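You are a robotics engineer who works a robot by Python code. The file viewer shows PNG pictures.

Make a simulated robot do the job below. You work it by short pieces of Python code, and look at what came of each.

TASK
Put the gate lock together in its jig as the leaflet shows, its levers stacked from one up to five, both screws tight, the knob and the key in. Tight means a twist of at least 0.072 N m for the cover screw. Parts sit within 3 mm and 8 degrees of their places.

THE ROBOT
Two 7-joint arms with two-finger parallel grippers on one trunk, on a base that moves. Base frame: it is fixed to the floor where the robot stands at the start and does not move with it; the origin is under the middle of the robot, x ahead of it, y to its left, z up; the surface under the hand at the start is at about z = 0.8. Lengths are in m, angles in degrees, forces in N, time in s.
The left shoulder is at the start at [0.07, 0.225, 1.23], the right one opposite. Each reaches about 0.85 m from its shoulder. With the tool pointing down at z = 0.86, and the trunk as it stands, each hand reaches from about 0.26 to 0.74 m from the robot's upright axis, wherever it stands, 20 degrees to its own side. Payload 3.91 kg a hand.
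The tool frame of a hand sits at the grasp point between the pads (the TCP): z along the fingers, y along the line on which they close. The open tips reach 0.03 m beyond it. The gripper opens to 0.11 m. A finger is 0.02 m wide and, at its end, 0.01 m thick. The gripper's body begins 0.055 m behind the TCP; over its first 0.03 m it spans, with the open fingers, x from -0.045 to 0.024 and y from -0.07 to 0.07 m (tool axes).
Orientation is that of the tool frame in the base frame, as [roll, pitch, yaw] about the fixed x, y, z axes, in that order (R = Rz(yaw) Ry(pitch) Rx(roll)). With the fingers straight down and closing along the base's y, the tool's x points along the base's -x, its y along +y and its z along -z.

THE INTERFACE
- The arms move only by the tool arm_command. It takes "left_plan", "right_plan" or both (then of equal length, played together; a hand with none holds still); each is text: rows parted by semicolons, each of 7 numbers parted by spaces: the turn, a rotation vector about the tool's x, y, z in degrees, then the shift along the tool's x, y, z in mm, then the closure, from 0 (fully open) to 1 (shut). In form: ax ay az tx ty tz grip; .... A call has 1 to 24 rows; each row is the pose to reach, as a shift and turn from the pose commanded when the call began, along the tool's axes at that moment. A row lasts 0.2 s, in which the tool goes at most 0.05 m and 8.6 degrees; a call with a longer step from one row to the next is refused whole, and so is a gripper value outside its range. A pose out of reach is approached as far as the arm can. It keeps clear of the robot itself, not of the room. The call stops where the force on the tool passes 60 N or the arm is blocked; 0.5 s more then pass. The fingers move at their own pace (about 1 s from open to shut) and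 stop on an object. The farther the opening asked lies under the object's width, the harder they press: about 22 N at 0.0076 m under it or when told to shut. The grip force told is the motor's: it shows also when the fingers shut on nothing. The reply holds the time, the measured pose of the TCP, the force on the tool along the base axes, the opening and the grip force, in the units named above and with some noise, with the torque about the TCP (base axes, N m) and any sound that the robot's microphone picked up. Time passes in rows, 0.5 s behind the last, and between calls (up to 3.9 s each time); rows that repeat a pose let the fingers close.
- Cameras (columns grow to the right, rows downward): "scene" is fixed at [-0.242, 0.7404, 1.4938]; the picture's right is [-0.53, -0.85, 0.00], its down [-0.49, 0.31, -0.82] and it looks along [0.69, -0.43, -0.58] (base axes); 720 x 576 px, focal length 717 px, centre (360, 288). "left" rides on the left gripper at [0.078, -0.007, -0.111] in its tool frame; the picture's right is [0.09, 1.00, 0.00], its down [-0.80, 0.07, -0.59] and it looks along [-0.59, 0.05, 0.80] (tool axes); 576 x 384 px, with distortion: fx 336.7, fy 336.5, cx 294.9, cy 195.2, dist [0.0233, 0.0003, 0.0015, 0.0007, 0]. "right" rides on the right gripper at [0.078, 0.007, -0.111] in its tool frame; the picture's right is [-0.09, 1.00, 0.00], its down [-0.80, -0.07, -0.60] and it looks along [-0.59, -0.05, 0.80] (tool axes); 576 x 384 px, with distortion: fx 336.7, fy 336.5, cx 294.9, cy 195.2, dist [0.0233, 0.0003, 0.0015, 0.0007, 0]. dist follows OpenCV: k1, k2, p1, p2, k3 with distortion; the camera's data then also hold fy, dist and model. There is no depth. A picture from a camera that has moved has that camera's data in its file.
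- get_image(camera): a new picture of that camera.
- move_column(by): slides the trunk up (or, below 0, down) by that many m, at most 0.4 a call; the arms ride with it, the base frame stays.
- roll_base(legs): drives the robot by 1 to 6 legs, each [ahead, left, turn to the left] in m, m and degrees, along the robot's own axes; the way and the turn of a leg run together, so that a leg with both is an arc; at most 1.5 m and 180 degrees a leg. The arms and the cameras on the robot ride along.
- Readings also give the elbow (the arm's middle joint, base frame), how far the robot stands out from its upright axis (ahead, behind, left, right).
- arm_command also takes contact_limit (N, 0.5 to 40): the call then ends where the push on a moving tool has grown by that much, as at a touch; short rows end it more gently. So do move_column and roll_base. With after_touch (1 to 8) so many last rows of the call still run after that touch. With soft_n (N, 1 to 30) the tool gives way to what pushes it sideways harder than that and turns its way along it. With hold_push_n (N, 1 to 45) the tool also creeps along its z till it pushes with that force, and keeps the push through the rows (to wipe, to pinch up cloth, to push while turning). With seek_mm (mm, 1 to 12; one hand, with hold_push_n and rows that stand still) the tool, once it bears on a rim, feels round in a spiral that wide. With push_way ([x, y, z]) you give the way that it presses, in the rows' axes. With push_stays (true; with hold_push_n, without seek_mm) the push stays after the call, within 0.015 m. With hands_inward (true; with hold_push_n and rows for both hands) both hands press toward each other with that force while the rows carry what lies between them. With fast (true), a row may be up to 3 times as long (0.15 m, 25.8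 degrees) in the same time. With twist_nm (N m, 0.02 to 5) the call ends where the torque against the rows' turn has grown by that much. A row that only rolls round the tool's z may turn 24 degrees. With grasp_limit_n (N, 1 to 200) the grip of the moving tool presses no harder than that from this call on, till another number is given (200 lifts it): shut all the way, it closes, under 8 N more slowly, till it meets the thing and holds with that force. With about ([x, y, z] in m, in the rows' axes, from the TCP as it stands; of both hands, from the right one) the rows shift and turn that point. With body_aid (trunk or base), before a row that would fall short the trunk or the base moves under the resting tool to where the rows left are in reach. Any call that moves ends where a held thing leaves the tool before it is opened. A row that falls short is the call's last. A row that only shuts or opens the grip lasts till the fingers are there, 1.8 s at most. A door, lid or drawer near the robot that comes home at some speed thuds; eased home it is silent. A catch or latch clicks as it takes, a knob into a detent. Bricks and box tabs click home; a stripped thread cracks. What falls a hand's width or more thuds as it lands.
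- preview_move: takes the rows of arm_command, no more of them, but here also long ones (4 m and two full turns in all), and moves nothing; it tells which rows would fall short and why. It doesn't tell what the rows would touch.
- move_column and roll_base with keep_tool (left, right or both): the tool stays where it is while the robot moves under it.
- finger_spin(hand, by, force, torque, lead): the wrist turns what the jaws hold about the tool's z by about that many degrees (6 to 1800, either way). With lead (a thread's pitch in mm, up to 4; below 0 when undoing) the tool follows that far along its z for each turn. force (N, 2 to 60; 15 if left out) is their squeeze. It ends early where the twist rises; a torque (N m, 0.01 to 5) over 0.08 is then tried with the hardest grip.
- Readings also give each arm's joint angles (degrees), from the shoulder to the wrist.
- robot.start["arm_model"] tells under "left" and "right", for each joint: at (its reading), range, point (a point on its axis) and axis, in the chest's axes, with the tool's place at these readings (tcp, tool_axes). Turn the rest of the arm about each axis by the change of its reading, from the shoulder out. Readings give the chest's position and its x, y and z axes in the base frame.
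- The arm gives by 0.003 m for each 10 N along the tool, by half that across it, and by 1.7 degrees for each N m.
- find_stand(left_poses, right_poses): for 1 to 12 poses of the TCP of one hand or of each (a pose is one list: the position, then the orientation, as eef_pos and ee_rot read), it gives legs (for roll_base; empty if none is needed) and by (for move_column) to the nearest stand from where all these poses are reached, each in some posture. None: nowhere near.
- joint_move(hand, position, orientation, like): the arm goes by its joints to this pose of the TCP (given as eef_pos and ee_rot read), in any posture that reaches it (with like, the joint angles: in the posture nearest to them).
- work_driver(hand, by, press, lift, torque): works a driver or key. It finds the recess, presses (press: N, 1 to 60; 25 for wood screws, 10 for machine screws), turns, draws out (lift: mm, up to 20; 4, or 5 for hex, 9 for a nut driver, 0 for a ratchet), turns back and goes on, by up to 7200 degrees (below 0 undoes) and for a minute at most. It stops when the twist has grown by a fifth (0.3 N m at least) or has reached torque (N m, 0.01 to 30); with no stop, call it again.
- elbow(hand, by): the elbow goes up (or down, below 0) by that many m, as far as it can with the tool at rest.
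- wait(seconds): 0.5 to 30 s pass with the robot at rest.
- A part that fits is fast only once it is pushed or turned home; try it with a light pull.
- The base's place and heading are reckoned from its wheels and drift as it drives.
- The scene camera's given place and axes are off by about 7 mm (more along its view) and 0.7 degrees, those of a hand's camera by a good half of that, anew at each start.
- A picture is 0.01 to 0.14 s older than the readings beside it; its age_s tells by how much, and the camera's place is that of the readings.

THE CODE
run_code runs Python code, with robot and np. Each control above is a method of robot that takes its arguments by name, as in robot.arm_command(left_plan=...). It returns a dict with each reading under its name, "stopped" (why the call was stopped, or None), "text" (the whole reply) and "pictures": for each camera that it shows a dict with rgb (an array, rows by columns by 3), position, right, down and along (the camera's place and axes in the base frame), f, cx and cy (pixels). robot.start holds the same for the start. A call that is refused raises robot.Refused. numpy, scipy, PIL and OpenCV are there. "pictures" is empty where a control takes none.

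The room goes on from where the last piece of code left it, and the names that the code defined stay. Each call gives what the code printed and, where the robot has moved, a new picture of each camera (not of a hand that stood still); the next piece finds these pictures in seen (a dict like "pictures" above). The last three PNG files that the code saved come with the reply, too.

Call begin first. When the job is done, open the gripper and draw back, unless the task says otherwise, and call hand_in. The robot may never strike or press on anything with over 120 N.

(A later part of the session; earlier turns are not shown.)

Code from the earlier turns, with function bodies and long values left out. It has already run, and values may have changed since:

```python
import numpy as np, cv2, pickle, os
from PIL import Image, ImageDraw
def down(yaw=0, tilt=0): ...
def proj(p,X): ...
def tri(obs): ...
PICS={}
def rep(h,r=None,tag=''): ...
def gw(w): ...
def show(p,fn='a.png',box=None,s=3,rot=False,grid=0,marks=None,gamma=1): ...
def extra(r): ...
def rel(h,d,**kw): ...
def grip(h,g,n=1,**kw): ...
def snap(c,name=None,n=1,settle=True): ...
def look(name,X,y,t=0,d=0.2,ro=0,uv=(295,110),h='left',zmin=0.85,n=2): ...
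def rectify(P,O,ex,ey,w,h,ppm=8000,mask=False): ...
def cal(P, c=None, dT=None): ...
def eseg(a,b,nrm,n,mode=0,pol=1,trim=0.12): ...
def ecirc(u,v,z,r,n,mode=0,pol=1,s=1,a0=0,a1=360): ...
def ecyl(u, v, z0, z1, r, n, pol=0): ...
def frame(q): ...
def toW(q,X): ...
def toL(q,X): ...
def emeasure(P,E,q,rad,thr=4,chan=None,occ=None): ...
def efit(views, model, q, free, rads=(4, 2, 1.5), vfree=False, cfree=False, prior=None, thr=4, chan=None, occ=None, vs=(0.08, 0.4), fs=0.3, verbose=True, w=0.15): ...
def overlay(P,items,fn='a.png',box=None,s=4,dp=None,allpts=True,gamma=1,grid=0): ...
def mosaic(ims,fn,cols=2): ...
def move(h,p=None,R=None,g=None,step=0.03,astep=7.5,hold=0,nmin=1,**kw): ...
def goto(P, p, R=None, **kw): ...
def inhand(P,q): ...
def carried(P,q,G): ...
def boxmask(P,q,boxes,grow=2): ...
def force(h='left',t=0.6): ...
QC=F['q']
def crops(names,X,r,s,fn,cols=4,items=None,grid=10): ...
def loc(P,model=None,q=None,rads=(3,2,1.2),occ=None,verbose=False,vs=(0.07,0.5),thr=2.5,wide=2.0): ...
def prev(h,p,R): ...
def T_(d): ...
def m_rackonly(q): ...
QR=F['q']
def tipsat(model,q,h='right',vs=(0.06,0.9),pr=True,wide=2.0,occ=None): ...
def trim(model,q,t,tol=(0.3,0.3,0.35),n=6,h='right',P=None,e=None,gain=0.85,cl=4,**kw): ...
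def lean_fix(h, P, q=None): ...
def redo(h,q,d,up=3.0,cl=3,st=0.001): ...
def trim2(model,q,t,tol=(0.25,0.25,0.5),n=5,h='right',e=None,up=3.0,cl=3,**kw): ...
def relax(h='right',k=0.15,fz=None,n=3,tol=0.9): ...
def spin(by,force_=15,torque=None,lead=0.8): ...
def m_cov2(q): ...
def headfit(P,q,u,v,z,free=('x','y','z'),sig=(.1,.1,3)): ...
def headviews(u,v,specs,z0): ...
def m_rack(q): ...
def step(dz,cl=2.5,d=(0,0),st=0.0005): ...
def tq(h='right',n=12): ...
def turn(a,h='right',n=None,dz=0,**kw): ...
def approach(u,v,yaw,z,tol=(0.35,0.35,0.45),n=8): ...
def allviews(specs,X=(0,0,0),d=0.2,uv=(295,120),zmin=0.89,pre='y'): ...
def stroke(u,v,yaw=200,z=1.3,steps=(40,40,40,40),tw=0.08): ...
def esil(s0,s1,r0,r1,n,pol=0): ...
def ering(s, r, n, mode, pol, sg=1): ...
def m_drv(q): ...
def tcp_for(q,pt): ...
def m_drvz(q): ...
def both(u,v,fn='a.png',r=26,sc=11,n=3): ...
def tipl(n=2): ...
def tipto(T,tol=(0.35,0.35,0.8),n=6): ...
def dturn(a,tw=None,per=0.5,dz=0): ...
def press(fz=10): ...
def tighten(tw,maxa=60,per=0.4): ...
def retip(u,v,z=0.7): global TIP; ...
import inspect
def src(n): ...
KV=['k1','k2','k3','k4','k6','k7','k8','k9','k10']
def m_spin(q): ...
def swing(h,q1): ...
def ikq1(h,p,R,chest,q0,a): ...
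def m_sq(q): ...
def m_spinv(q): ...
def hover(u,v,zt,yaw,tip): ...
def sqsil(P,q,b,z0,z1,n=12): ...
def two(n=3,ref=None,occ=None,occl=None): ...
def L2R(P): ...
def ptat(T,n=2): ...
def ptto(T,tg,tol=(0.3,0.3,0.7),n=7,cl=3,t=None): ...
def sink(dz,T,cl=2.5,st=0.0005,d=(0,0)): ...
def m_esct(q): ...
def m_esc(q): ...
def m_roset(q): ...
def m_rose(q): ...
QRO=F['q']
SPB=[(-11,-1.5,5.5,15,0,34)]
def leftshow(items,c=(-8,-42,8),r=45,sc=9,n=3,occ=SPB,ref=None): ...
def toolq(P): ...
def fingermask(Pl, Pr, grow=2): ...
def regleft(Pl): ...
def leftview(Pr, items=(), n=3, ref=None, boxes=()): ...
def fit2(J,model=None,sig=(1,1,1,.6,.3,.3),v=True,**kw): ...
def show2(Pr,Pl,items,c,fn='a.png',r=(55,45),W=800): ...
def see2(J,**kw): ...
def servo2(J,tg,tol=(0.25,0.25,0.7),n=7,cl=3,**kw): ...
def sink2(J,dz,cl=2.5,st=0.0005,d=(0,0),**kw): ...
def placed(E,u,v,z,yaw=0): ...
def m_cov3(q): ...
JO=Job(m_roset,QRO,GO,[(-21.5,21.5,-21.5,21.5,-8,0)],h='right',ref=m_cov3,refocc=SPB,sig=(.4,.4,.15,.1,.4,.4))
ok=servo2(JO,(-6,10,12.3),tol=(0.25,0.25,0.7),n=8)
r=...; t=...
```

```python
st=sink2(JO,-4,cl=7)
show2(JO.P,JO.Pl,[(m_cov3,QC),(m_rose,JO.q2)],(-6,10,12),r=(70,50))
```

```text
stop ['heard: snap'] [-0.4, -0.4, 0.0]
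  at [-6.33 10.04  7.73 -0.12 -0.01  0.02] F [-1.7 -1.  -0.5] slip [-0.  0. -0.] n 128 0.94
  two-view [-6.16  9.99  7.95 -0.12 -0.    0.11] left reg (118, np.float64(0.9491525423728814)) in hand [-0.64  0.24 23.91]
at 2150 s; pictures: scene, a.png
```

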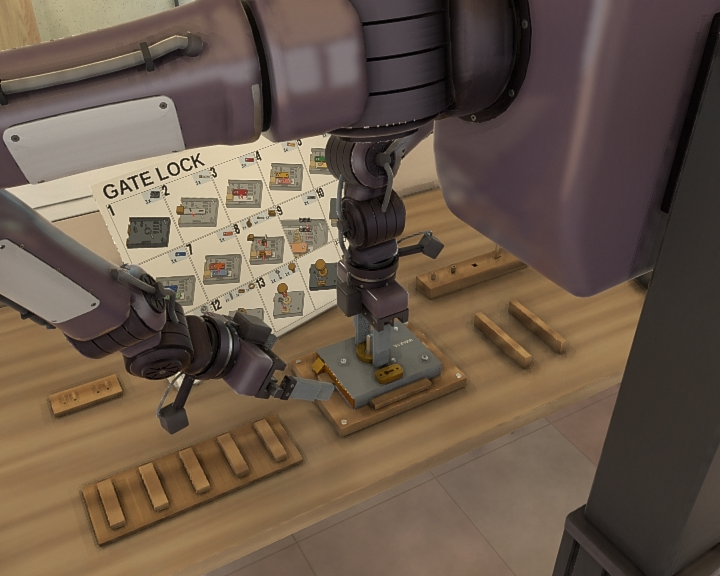

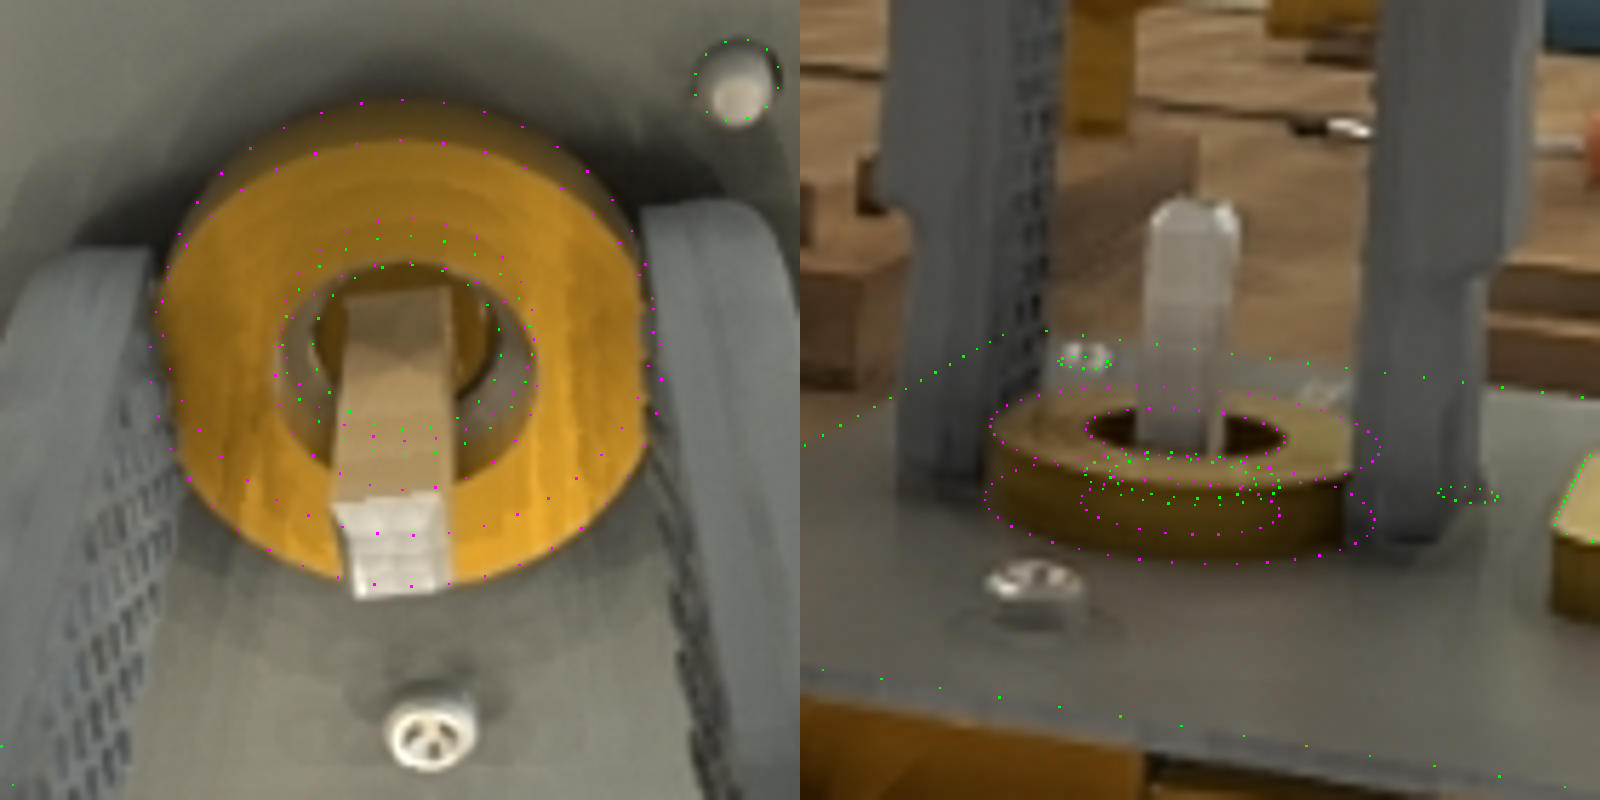

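```python
grip('right',gw(0.05)); rel('right',[0,0,0.012],step=0.004); rel('right',[0,0,0.05],step=0.012)
def m_cov4(q):
    E=m_cov3(q); E=E[np.hypot(E[:,0]+6,E[:,1]-10)>12]
    return np.vstack([E,placed(ecirc(0,0,0,QRO['ro'],40,1,1),-6.1,10,7.95)])
P=snap('right','tr',3); loc(P,model=m_cov4,q=QC,occ=lambda P,q:boxmask(P,QC,SPB,1),vs=(0.07,0.6),verbose=True)
overlay(P,[(m_cov4,QC)],'b.png',(150,0,430,220),4)
print([ (n,PICS[n].get('hand')) for n in ['c0','c3','c7','c10','d0','d3','d5','d8']])
mosaic([show(PICS[n],None,(130,0,470,230),2.6) for n in ['c3','c10','d3','d8']],'a.png',2)
```

```text
loc n 170 med 0.10 inl 0.95 [-0.01  0.02 -0.   -0.3   0.15 -0.16]
[('c0', 'left'), ('c3', 'left'), ('c7', 'left'), ('c10', 'left'), ('d0', 'left'), ('d3', 'left'), ('d5', 'left'), ('d8', 'left')]
at 2153 s; pictures: scene, right, b.png, a.png
```

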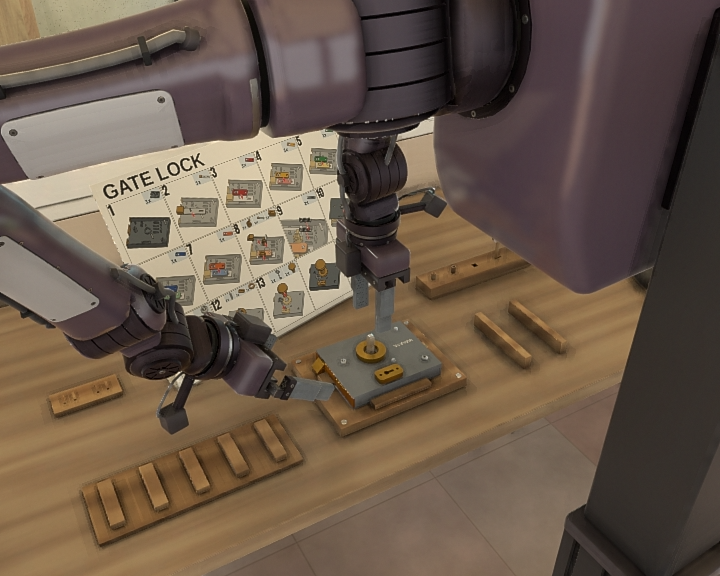

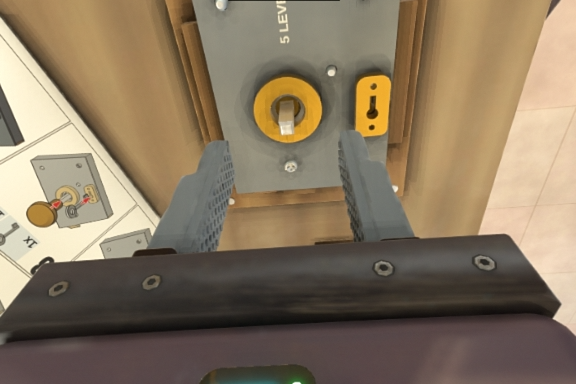

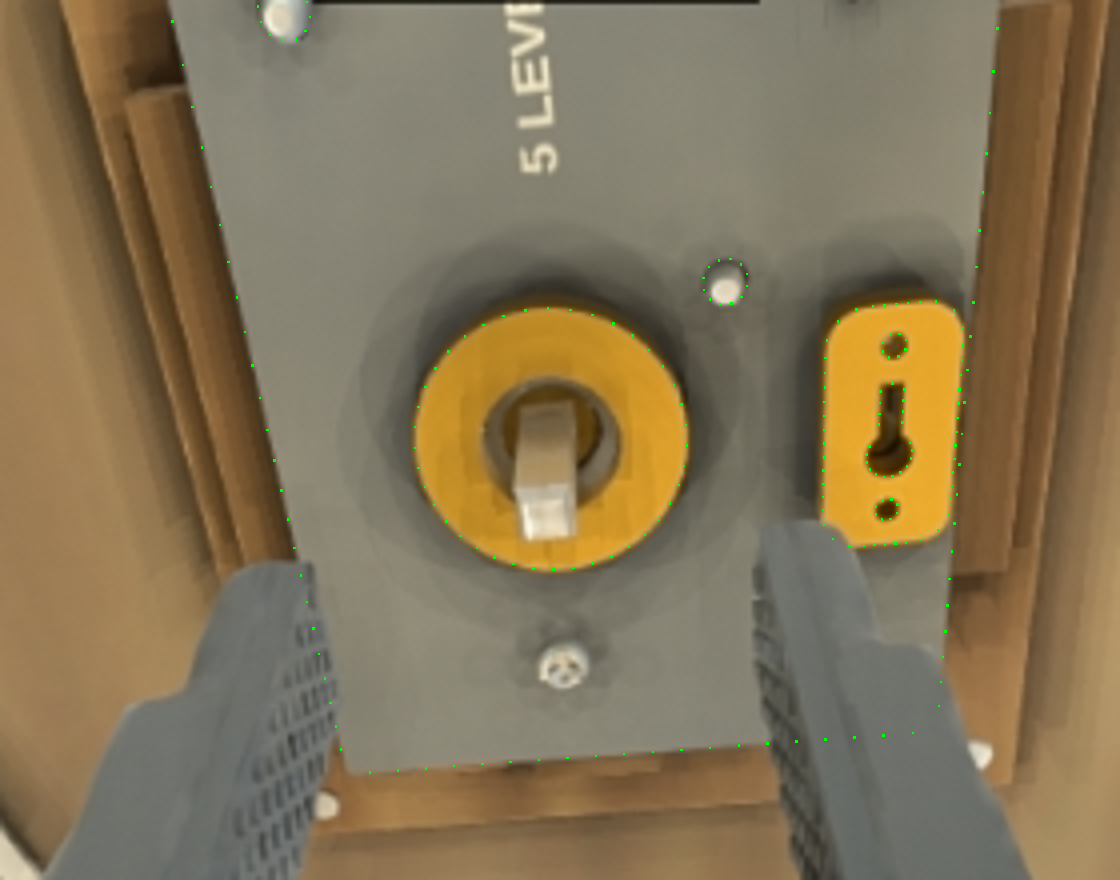

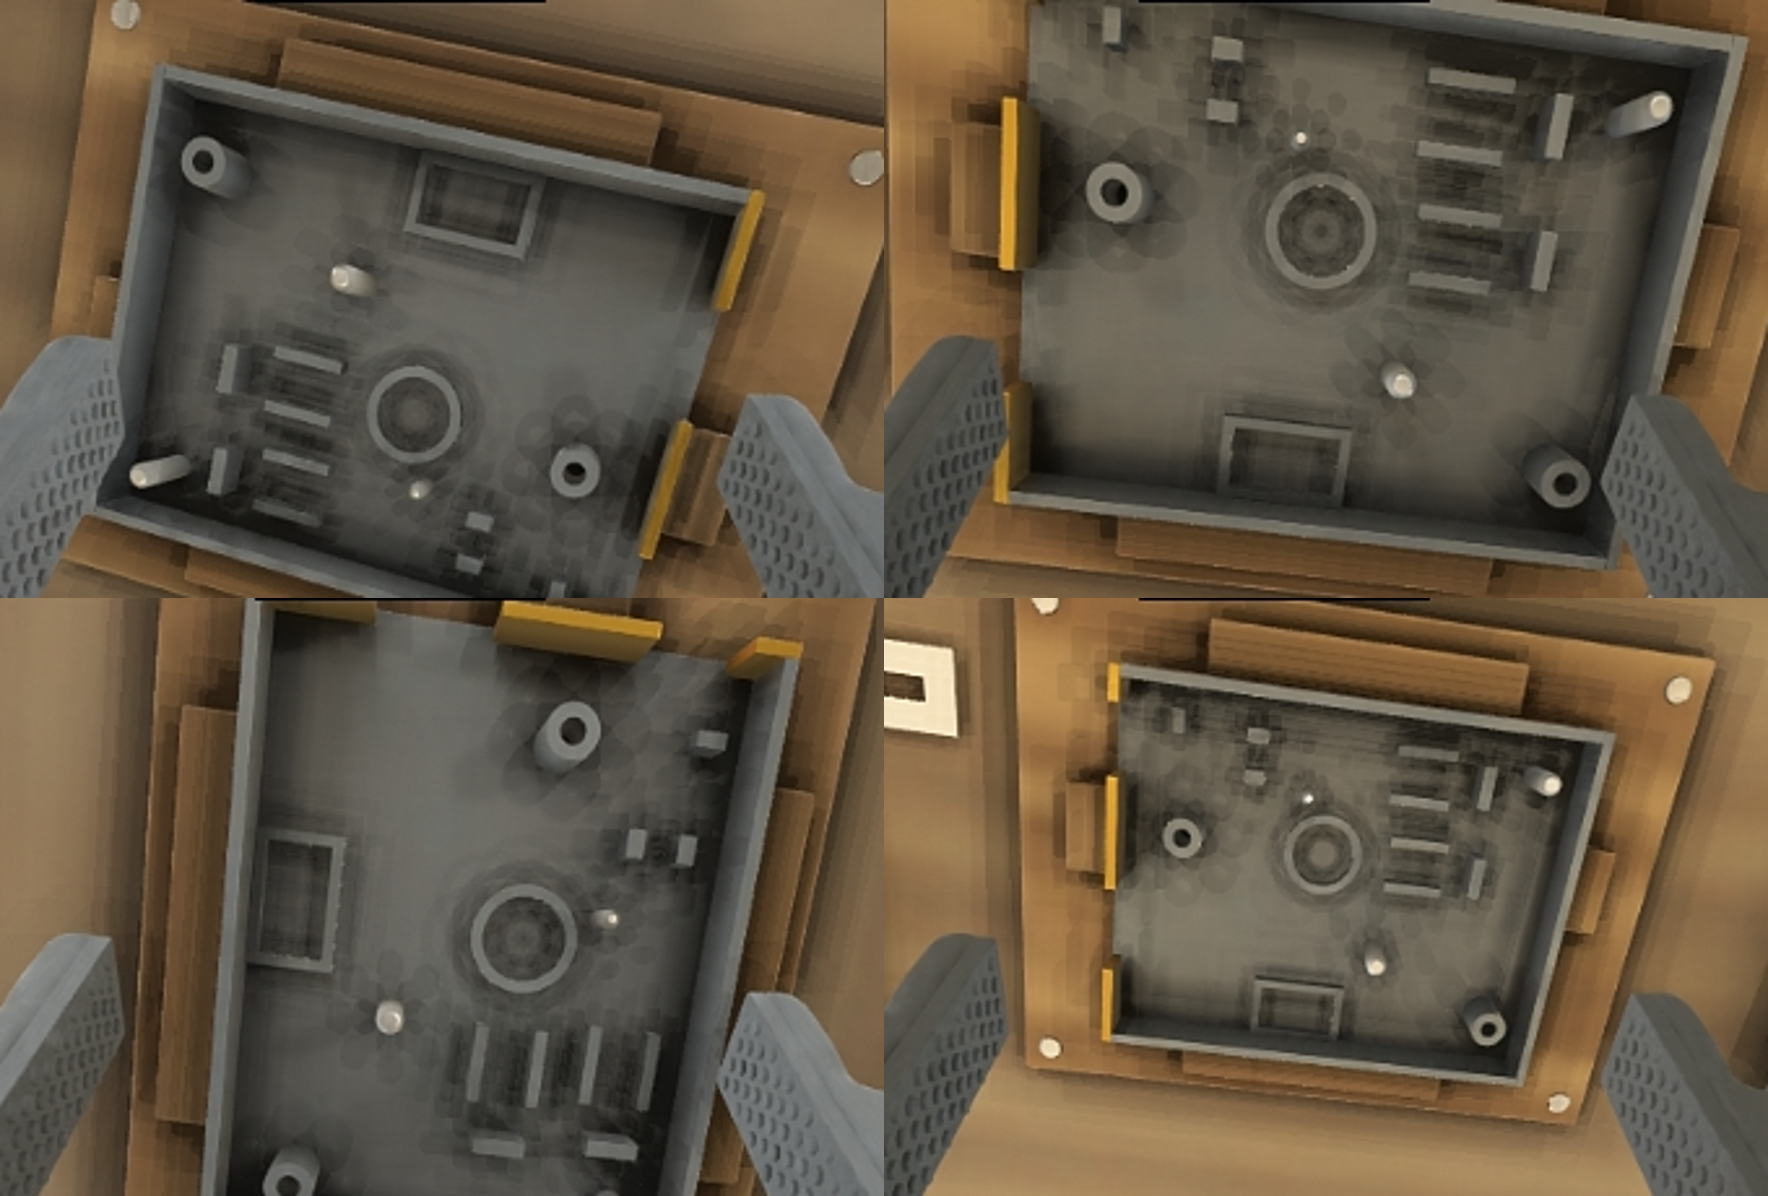

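```python
grip('right',gw(0.09)); rel('right',[0,0,0.02])
Xk=toW(QC,[-9,-42,0]); HV=[]
for i,(y,t) in enumerate([(270,20.5),(225,20.5)]):
    if i==0: move('right',[0.38,0.30,0.95],down(200))
    n='kh%d'%i
    if look(n,Xk,y,t,0.19,h='right',zmin=0.88,n=4,uv=(290,100)) is not None: HV.append(n)
ims=[]
for n in HV:
    P=PICS[n]; loc(P,model=m_cov4,q=QC,occ=lambda P,q:boxmask(P,QC,SPB,1),vs=(0.07,0.6),verbose=True); print(toL(QC,cal(P)['position']))
    o,Rq=frame(QC)
    for z in (8,-19.4):
        im=Image.fromarray(rectify(cal(P),toW(QC,[-8,-42,z]),Rq[:,0],Rq[:,1],0.03,0.016,25000)); d=ImageDraw.Draw(im)
        d.ellipse([375+(-4-3.5)*25,200-3.5*25,375+(-4+3.5)*25,200+3.5*25],outline=(0,255,0)); d.rectangle([375,200-1.75*25,375+7.5*25,200+1.75*25],outline=(0,255,0)); ims.append(Image.fromarray((255*(np.array(im)/255.)**0.6).astype(np.uint8)))
mosaic(ims,'b.png',2)
crops(KV,[0.530,-0.010,0.858],45,5.5,'a.png',cols=3,grid=0)
```

```text
kh0 [0.3629 0.291  0.9116] [89.7, 12.0, -133.1, 117.2, -28.5, -20.6, -88.7] [0.0936, 0.2624, 1.3516]
kh1 [0.338  0.3    0.9116] [73.1, 9.4, -120.3, 118.1, -54.1, -47.4, -36.5] [0.0934, 0.2625, 1.3516]
loc n 181 med 0.14 inl 0.89 [-0.02  0.02  0.01 -0.21 -0.47 -0.6 ]
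[-10.1213 -29.4323 209.0434]
loc n 175 med 0.10 inl 0.89 [ 0.01  0.04 -0.   -0.82  0.39  0.14]
[ -1.3213 -30.7382 206.4387]
at 2164 s; pictures: scene, right, b.png, a.png
```

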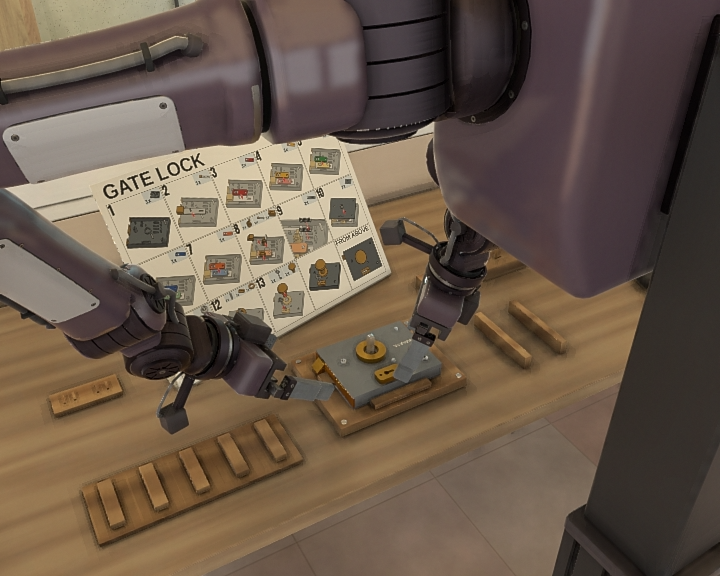

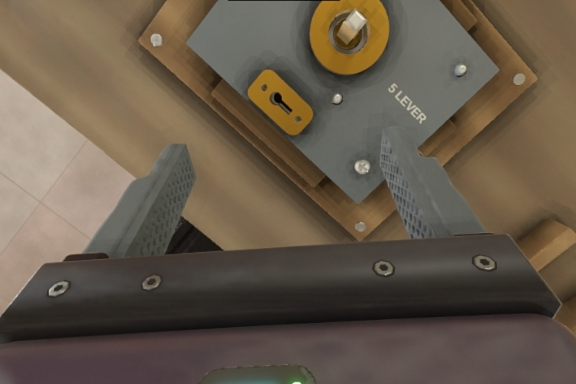

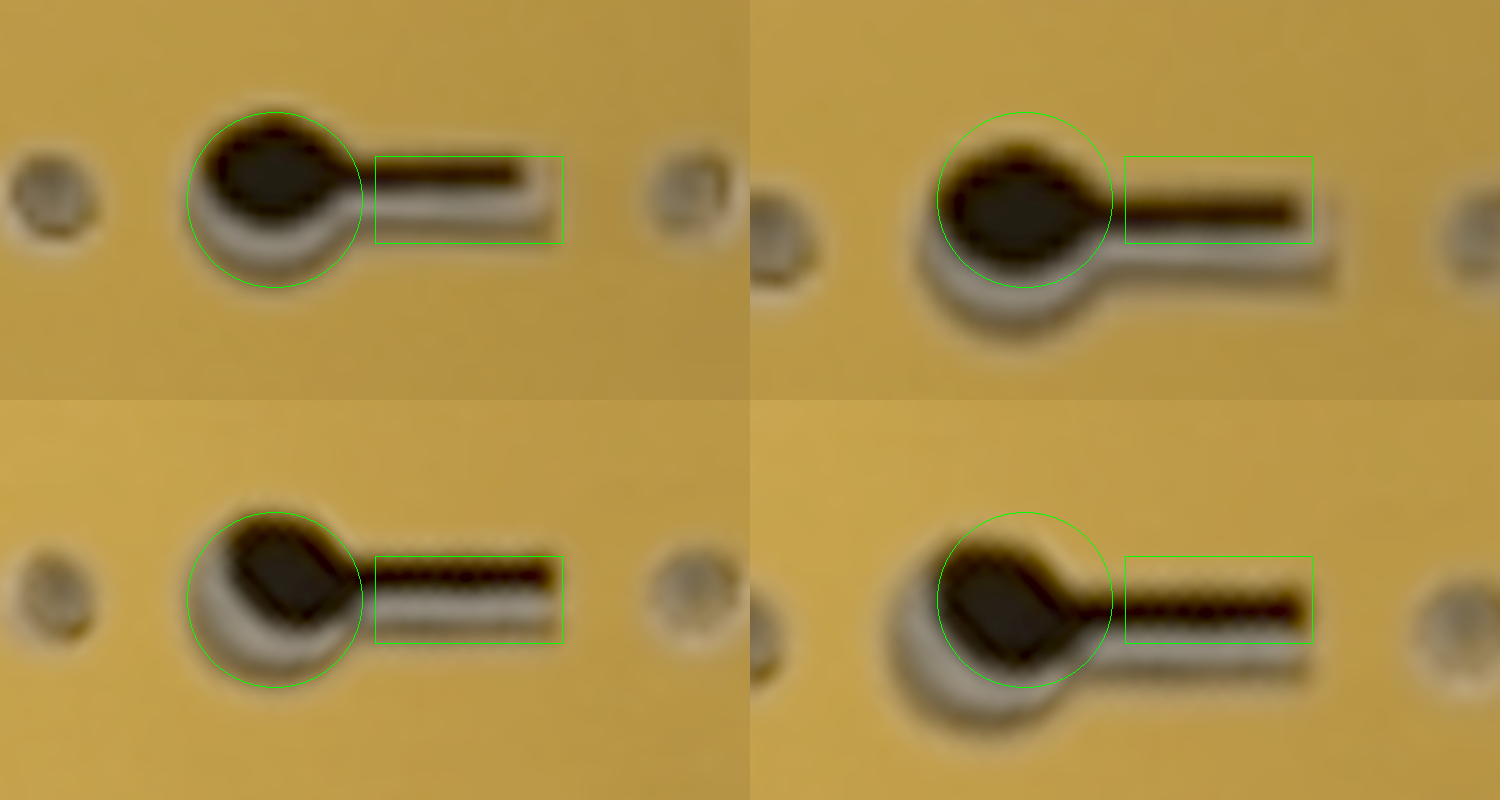

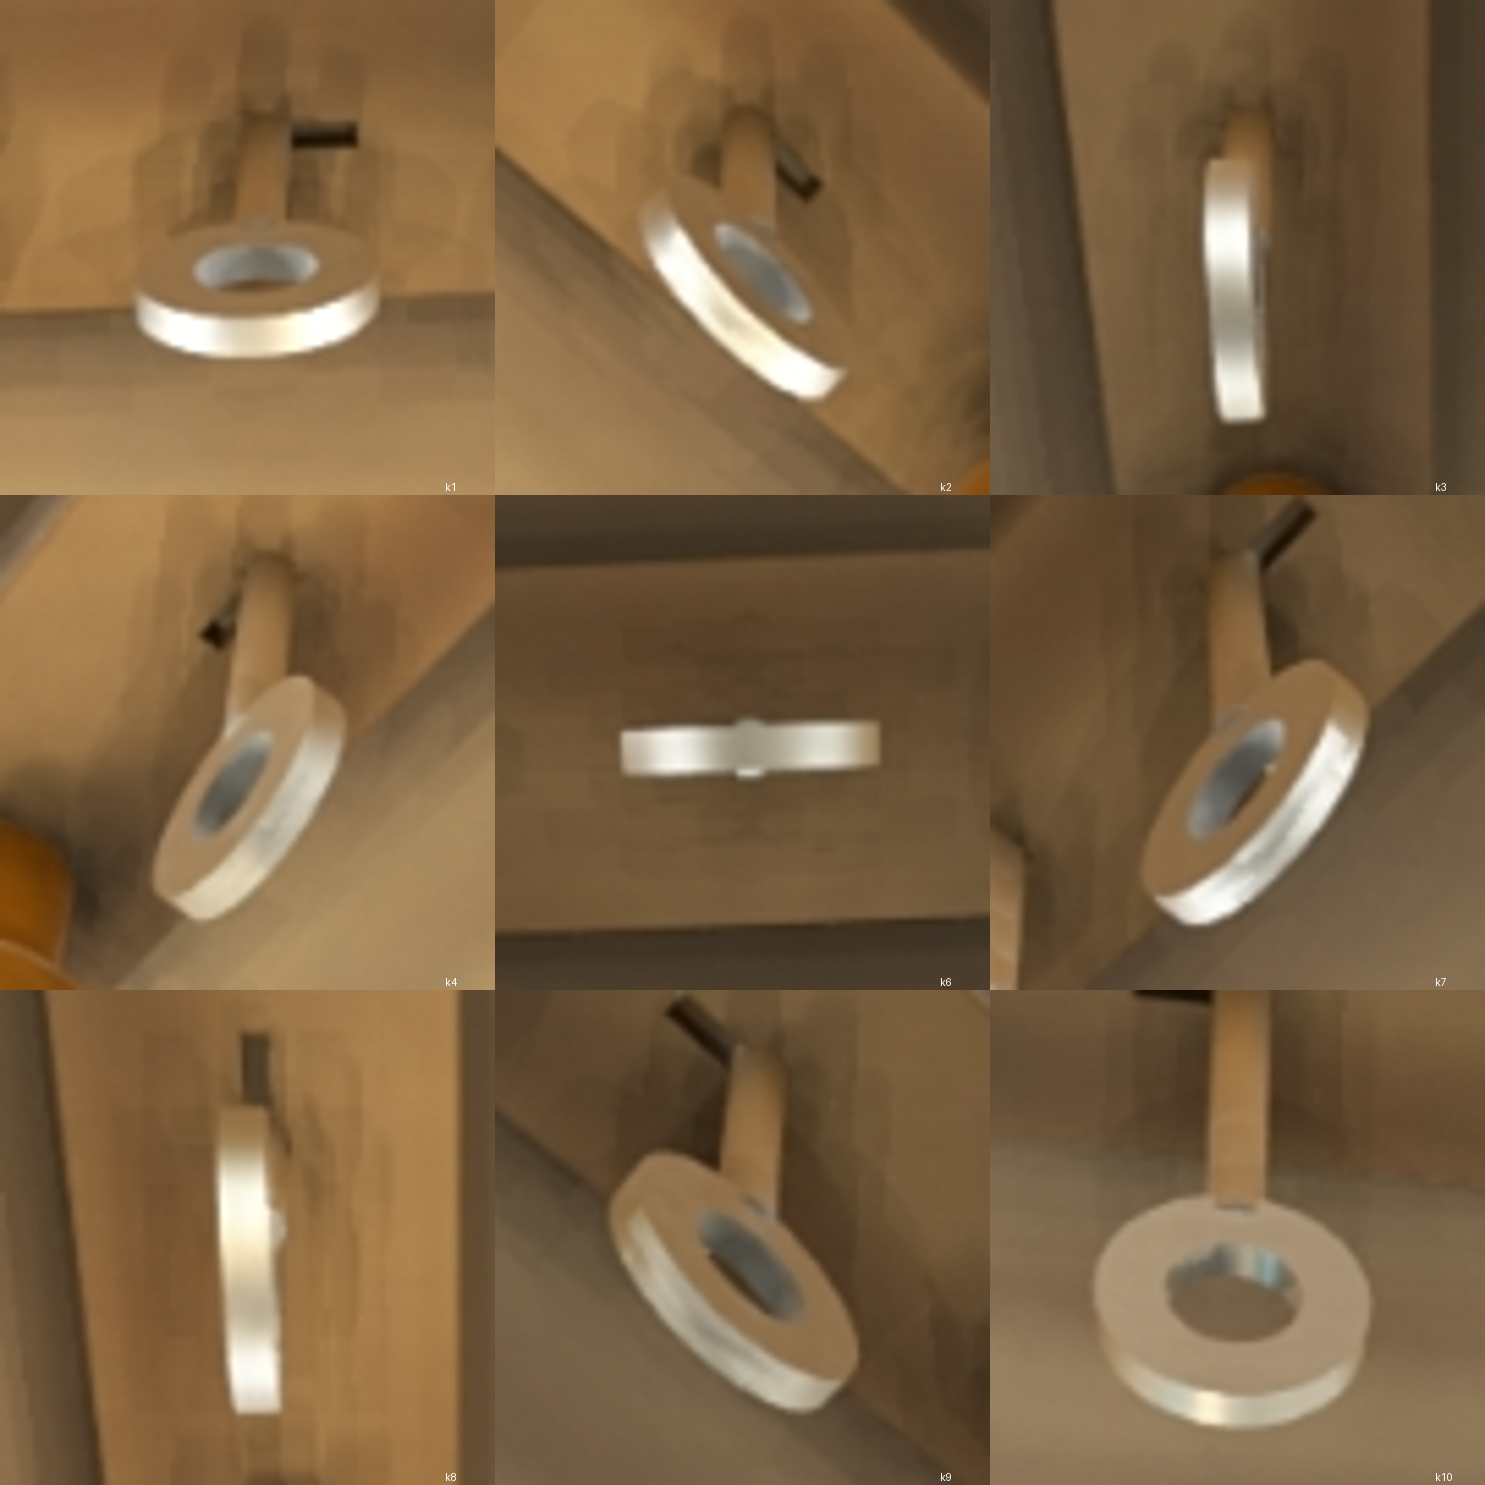

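```python
def evring(v,r,n,a0,a1,nrm,mode=1,pol=0):
    a=np.radians(a0+(a1-a0)*(np.arange(n)+.5)/n); c,sn=np.cos(a),np.sin(a); o=np.zeros(n)
    return np.c_[r*c,o+v,r*sn,-sn,o,c,o,o+nrm,o,o+mode,o+pol]
def m_keyr(q):
    o=[]
    for s in (-1,1):
        o.append(evring(s*q['t'],q['ro'],16,25,155,s,1,1))
        o.append(evring(s*q['t'],q['ri'],14,0,360,s,3,0))
        o.append(evring(s*q['t'],q['ro'],12,160,380,s,3,0))
    o.append(ecyl(0,0,-q['sl'],-q['ro']-14,q['sr'],10,0))
    return np.vstack(o)
V=[PICS[n] for n in KV]
def cpx(n,X,r,s,uv): 
    a,b=proj(cal(PICS[n]),X); return np.array([int(a-r),int(max(0,b-r))])+np.array(uv)/s-0.5
X0=[0.530,-0.010,0.858]
X,_=tri([(cal(PICS[n]),cpx(n,X0,45,5.5,uv)) for n,uv in (('k1',(257,283)),('k6',(255,253)),('k7',(265,297)),('k9',(240,290)),('k10',(243,320)),('k4',(250,303)))]); print(X,_)
qk=dict(x=X[0]*1000,y=X[1]*1000,z=X[2]*1000,yaw=-2.2,rx=0.,ry=0.,ro=12.,ri=6.,t=2.25,sr=3.,sl=44.)
F=efit(V,m_keyr,qk,['x','y','z','yaw','ro'],(3,2,1.2),False,thr=3)
F=efit(V,m_keyr,F['q'],['x','y','z','yaw','rx','ry','ro','ri','t','sr'],(1.5,1.2),True,thr=2.5,vs=(0.06,0.5)); QKY=F['q']
for P,d in zip(V,F['dps']): P['dp']=d
crops(KV,X0,45,5.5,'a.png',cols=3,items=[(m_keyr,QKY)])
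print(toL(QR,frame(QKY)[0]))
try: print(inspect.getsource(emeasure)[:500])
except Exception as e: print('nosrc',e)
```

```text
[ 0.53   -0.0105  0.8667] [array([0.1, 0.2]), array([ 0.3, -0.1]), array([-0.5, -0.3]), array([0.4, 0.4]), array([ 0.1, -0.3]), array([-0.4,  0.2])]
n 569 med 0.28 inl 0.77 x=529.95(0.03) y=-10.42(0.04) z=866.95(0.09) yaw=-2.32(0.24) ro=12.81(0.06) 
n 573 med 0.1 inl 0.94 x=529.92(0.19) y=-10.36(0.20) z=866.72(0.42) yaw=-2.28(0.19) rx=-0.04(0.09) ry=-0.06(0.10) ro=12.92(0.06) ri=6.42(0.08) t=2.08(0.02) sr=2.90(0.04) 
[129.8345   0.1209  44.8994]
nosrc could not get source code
at 2164 s; pictures: a.png
```

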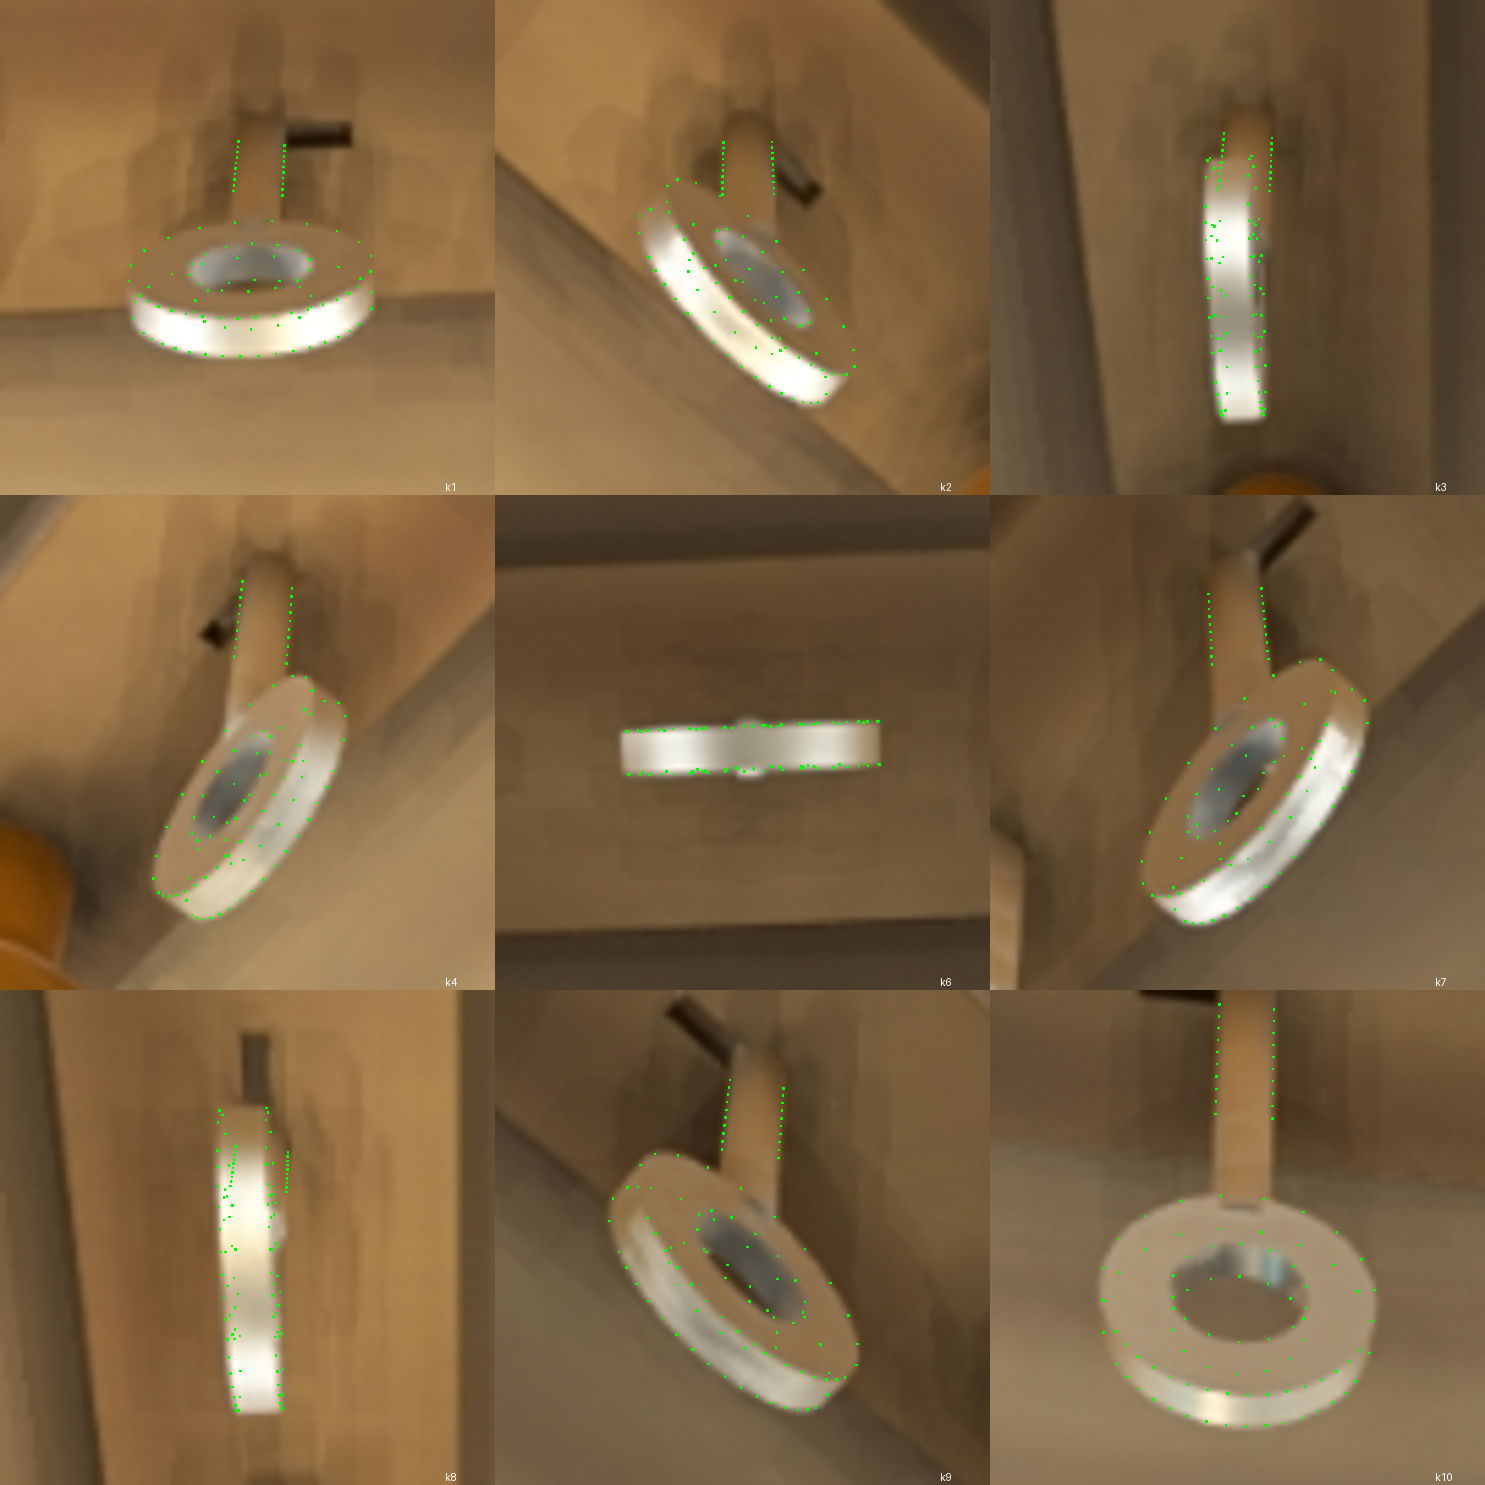

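```python
QKY.update(rx=0.,ry=0.)
def m_keyv(q):
    # as the hand camera sees the bow edge-on from the +u side
    o=[evring(s*q['t'],q['ro'],22,-10,130,s,1,1) for s in (-1,1)]
    a=np.radians([-27,153])
    for s,aa in ((1,a[0]),(-1,a[1])):
        c_,s_=np.cos(aa)*q['ro'],np.sin(aa)*q['ro']; o.append(eseg((c_,-q['t'],s_),(c_,q['t'],s_),(np.cos(aa),0,np.sin(aa)),4,1,0,.25))
    return np.vstack(o)
move('right',[0.38,0.25,0.98],down(180),g=gw(0.03)); print(prev('right',[0.50,0.02,0.97],down(88)))
move('right',[0.50,0.02,0.97],down(88))
def m_keyrack(q):
    E=m_rackonly(QR); E=E[E[:,0]<150]; u,v,z=toL(QR,frame(QKY)[0])
    return np.vstack([m_keyv(q),placed(E,-u,-v,-z)])
move('right',toW(QKY,[0,0,30+25]),down(90+QKY['yaw']))
P,e=tipsat(m_keyrack,QKY); overlay(P,[(m_keyrack,QKY)],'a.png',(200,40,380,220),6)
```

```text
every row is in reach
  tips [ 0.86  1.61 23.85] lean [-0.2407  0.1031] n 75 0.97 [-0.2 -0.1 -0.3] [-0.2  0.   0.7]
at 2171 s; pictures: scene, right, a.png
```

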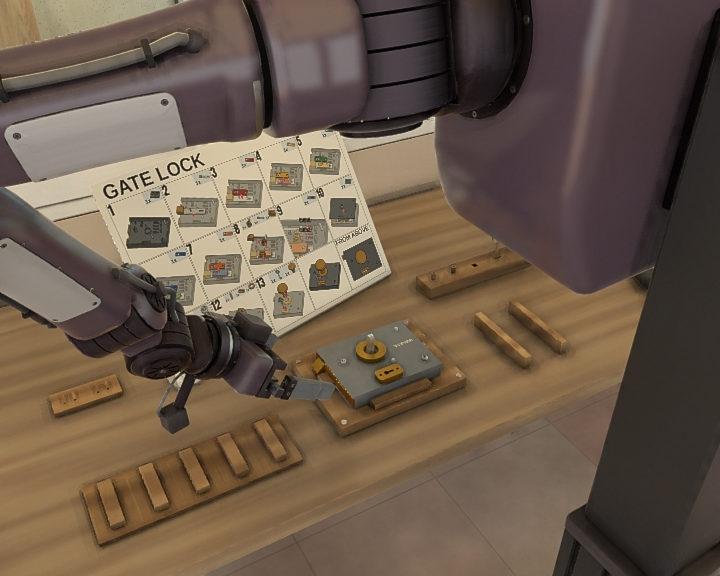

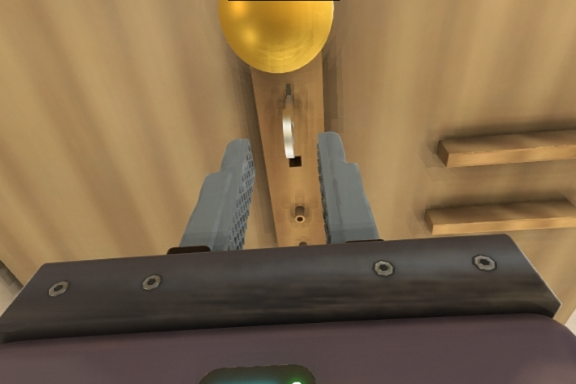

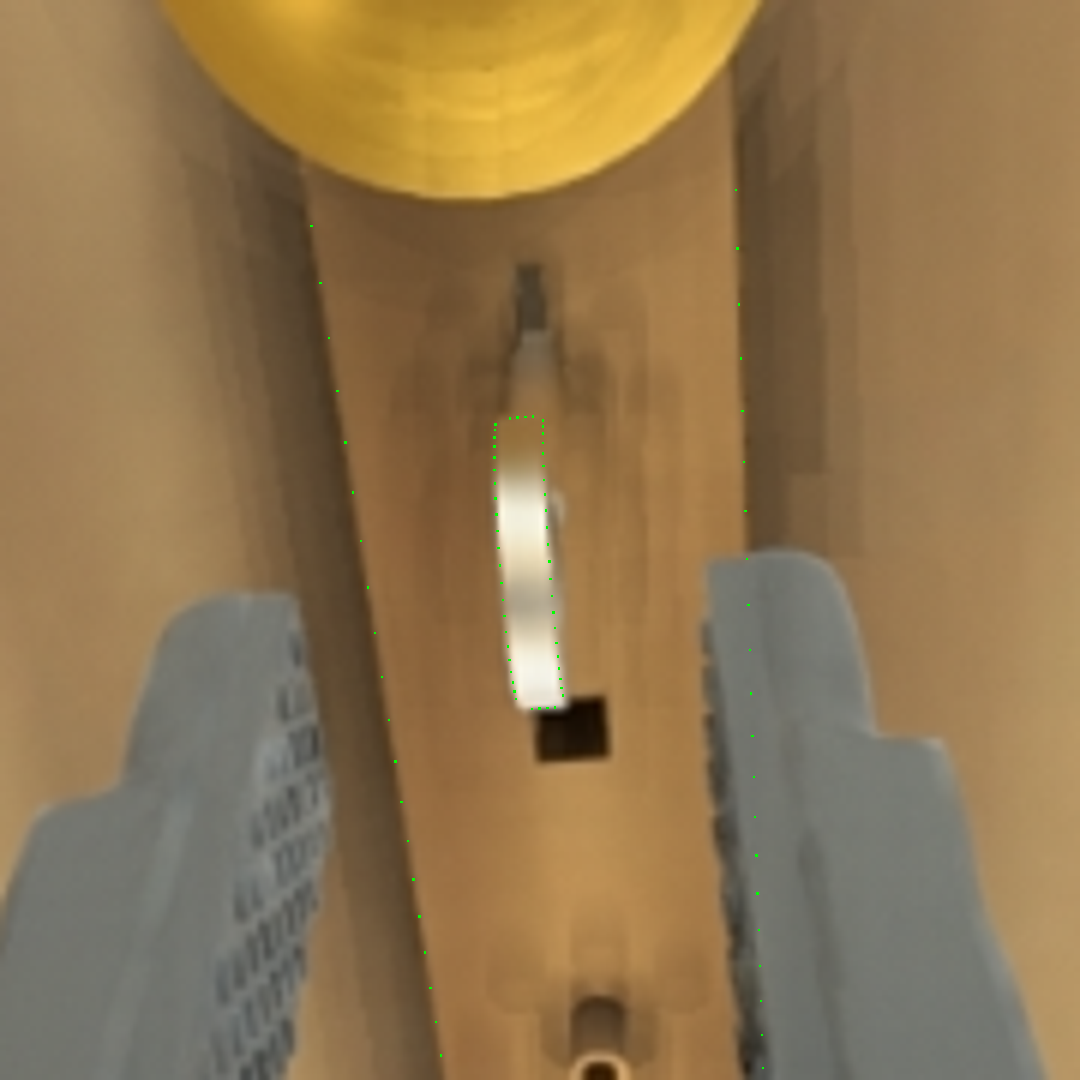

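```python
goto(P,toW(QKY,[0,0,30-7.5]),down(90+QKY['yaw']),step=0.004,hold=1,contact_limit=4,g=gw(0.018))
P,e,ok=trim(m_keyrack,QKY,(0,0.1,-7.5),tol=(0.7,0.35,1.0),gain=0.8)
overlay(P,[(m_keyrack,QKY)],'a.png',(220,80,360,220),7)
G0=inhand(P,QKY); print(G0[0]*1000,ok)
if abs(e[1]-0.1)<0.7 and abs(e[0])<1.5:
    grip('right',gw(0.008)); rep('right'); grip('right',1.0); rep('right'); print(force('right',1))
    P=snap('right','h',3); overlay(P,[(m_keyv,carried(P,QKY,G0))],'b.png',(220,80,360,220),7)
```

```text
tips [-0.15 -0.85 -6.95] lean [-0.2177  0.0286] n 57 0.88 [ 0.1 -0.5 -0.3] [-0.6  0.6  0.2]
  tips [-1.8  -0.1  -8.01] lean [-0.2063  0.0573] n 60 0.90 [-0.5 -0.7 -0.2] [0.1 0.  0.7]
  tips [ 0.22  0.17 -7.63] lean [-0.2464  0.0286] n 60 0.95 [ 1.4 -0.   0.1] [0.2 0.3 0. ]
[-0.2526  0.1656 22.3743] True
 right pos [0.5294, -0.0092, 0.8883] rot [180.0, 0.2, -92.2] F [-0.1, -0.2, 0.4] T [-0.01, 0.0, -0.02] w 0.0089 gf 0.2 stop None {}
 right pos [0.5293, -0.0097, 0.8883] rot [-179.8, -0.1, -92.2] F [-0.3, 0.7, 0.8] T [0.02, -0.03, 0.01] w 0.0037 gf 22.0 stop None {}
[-0.2 -0.2 -0.7]
at 2179 s; pictures: scene, right, a.png, b.png
```

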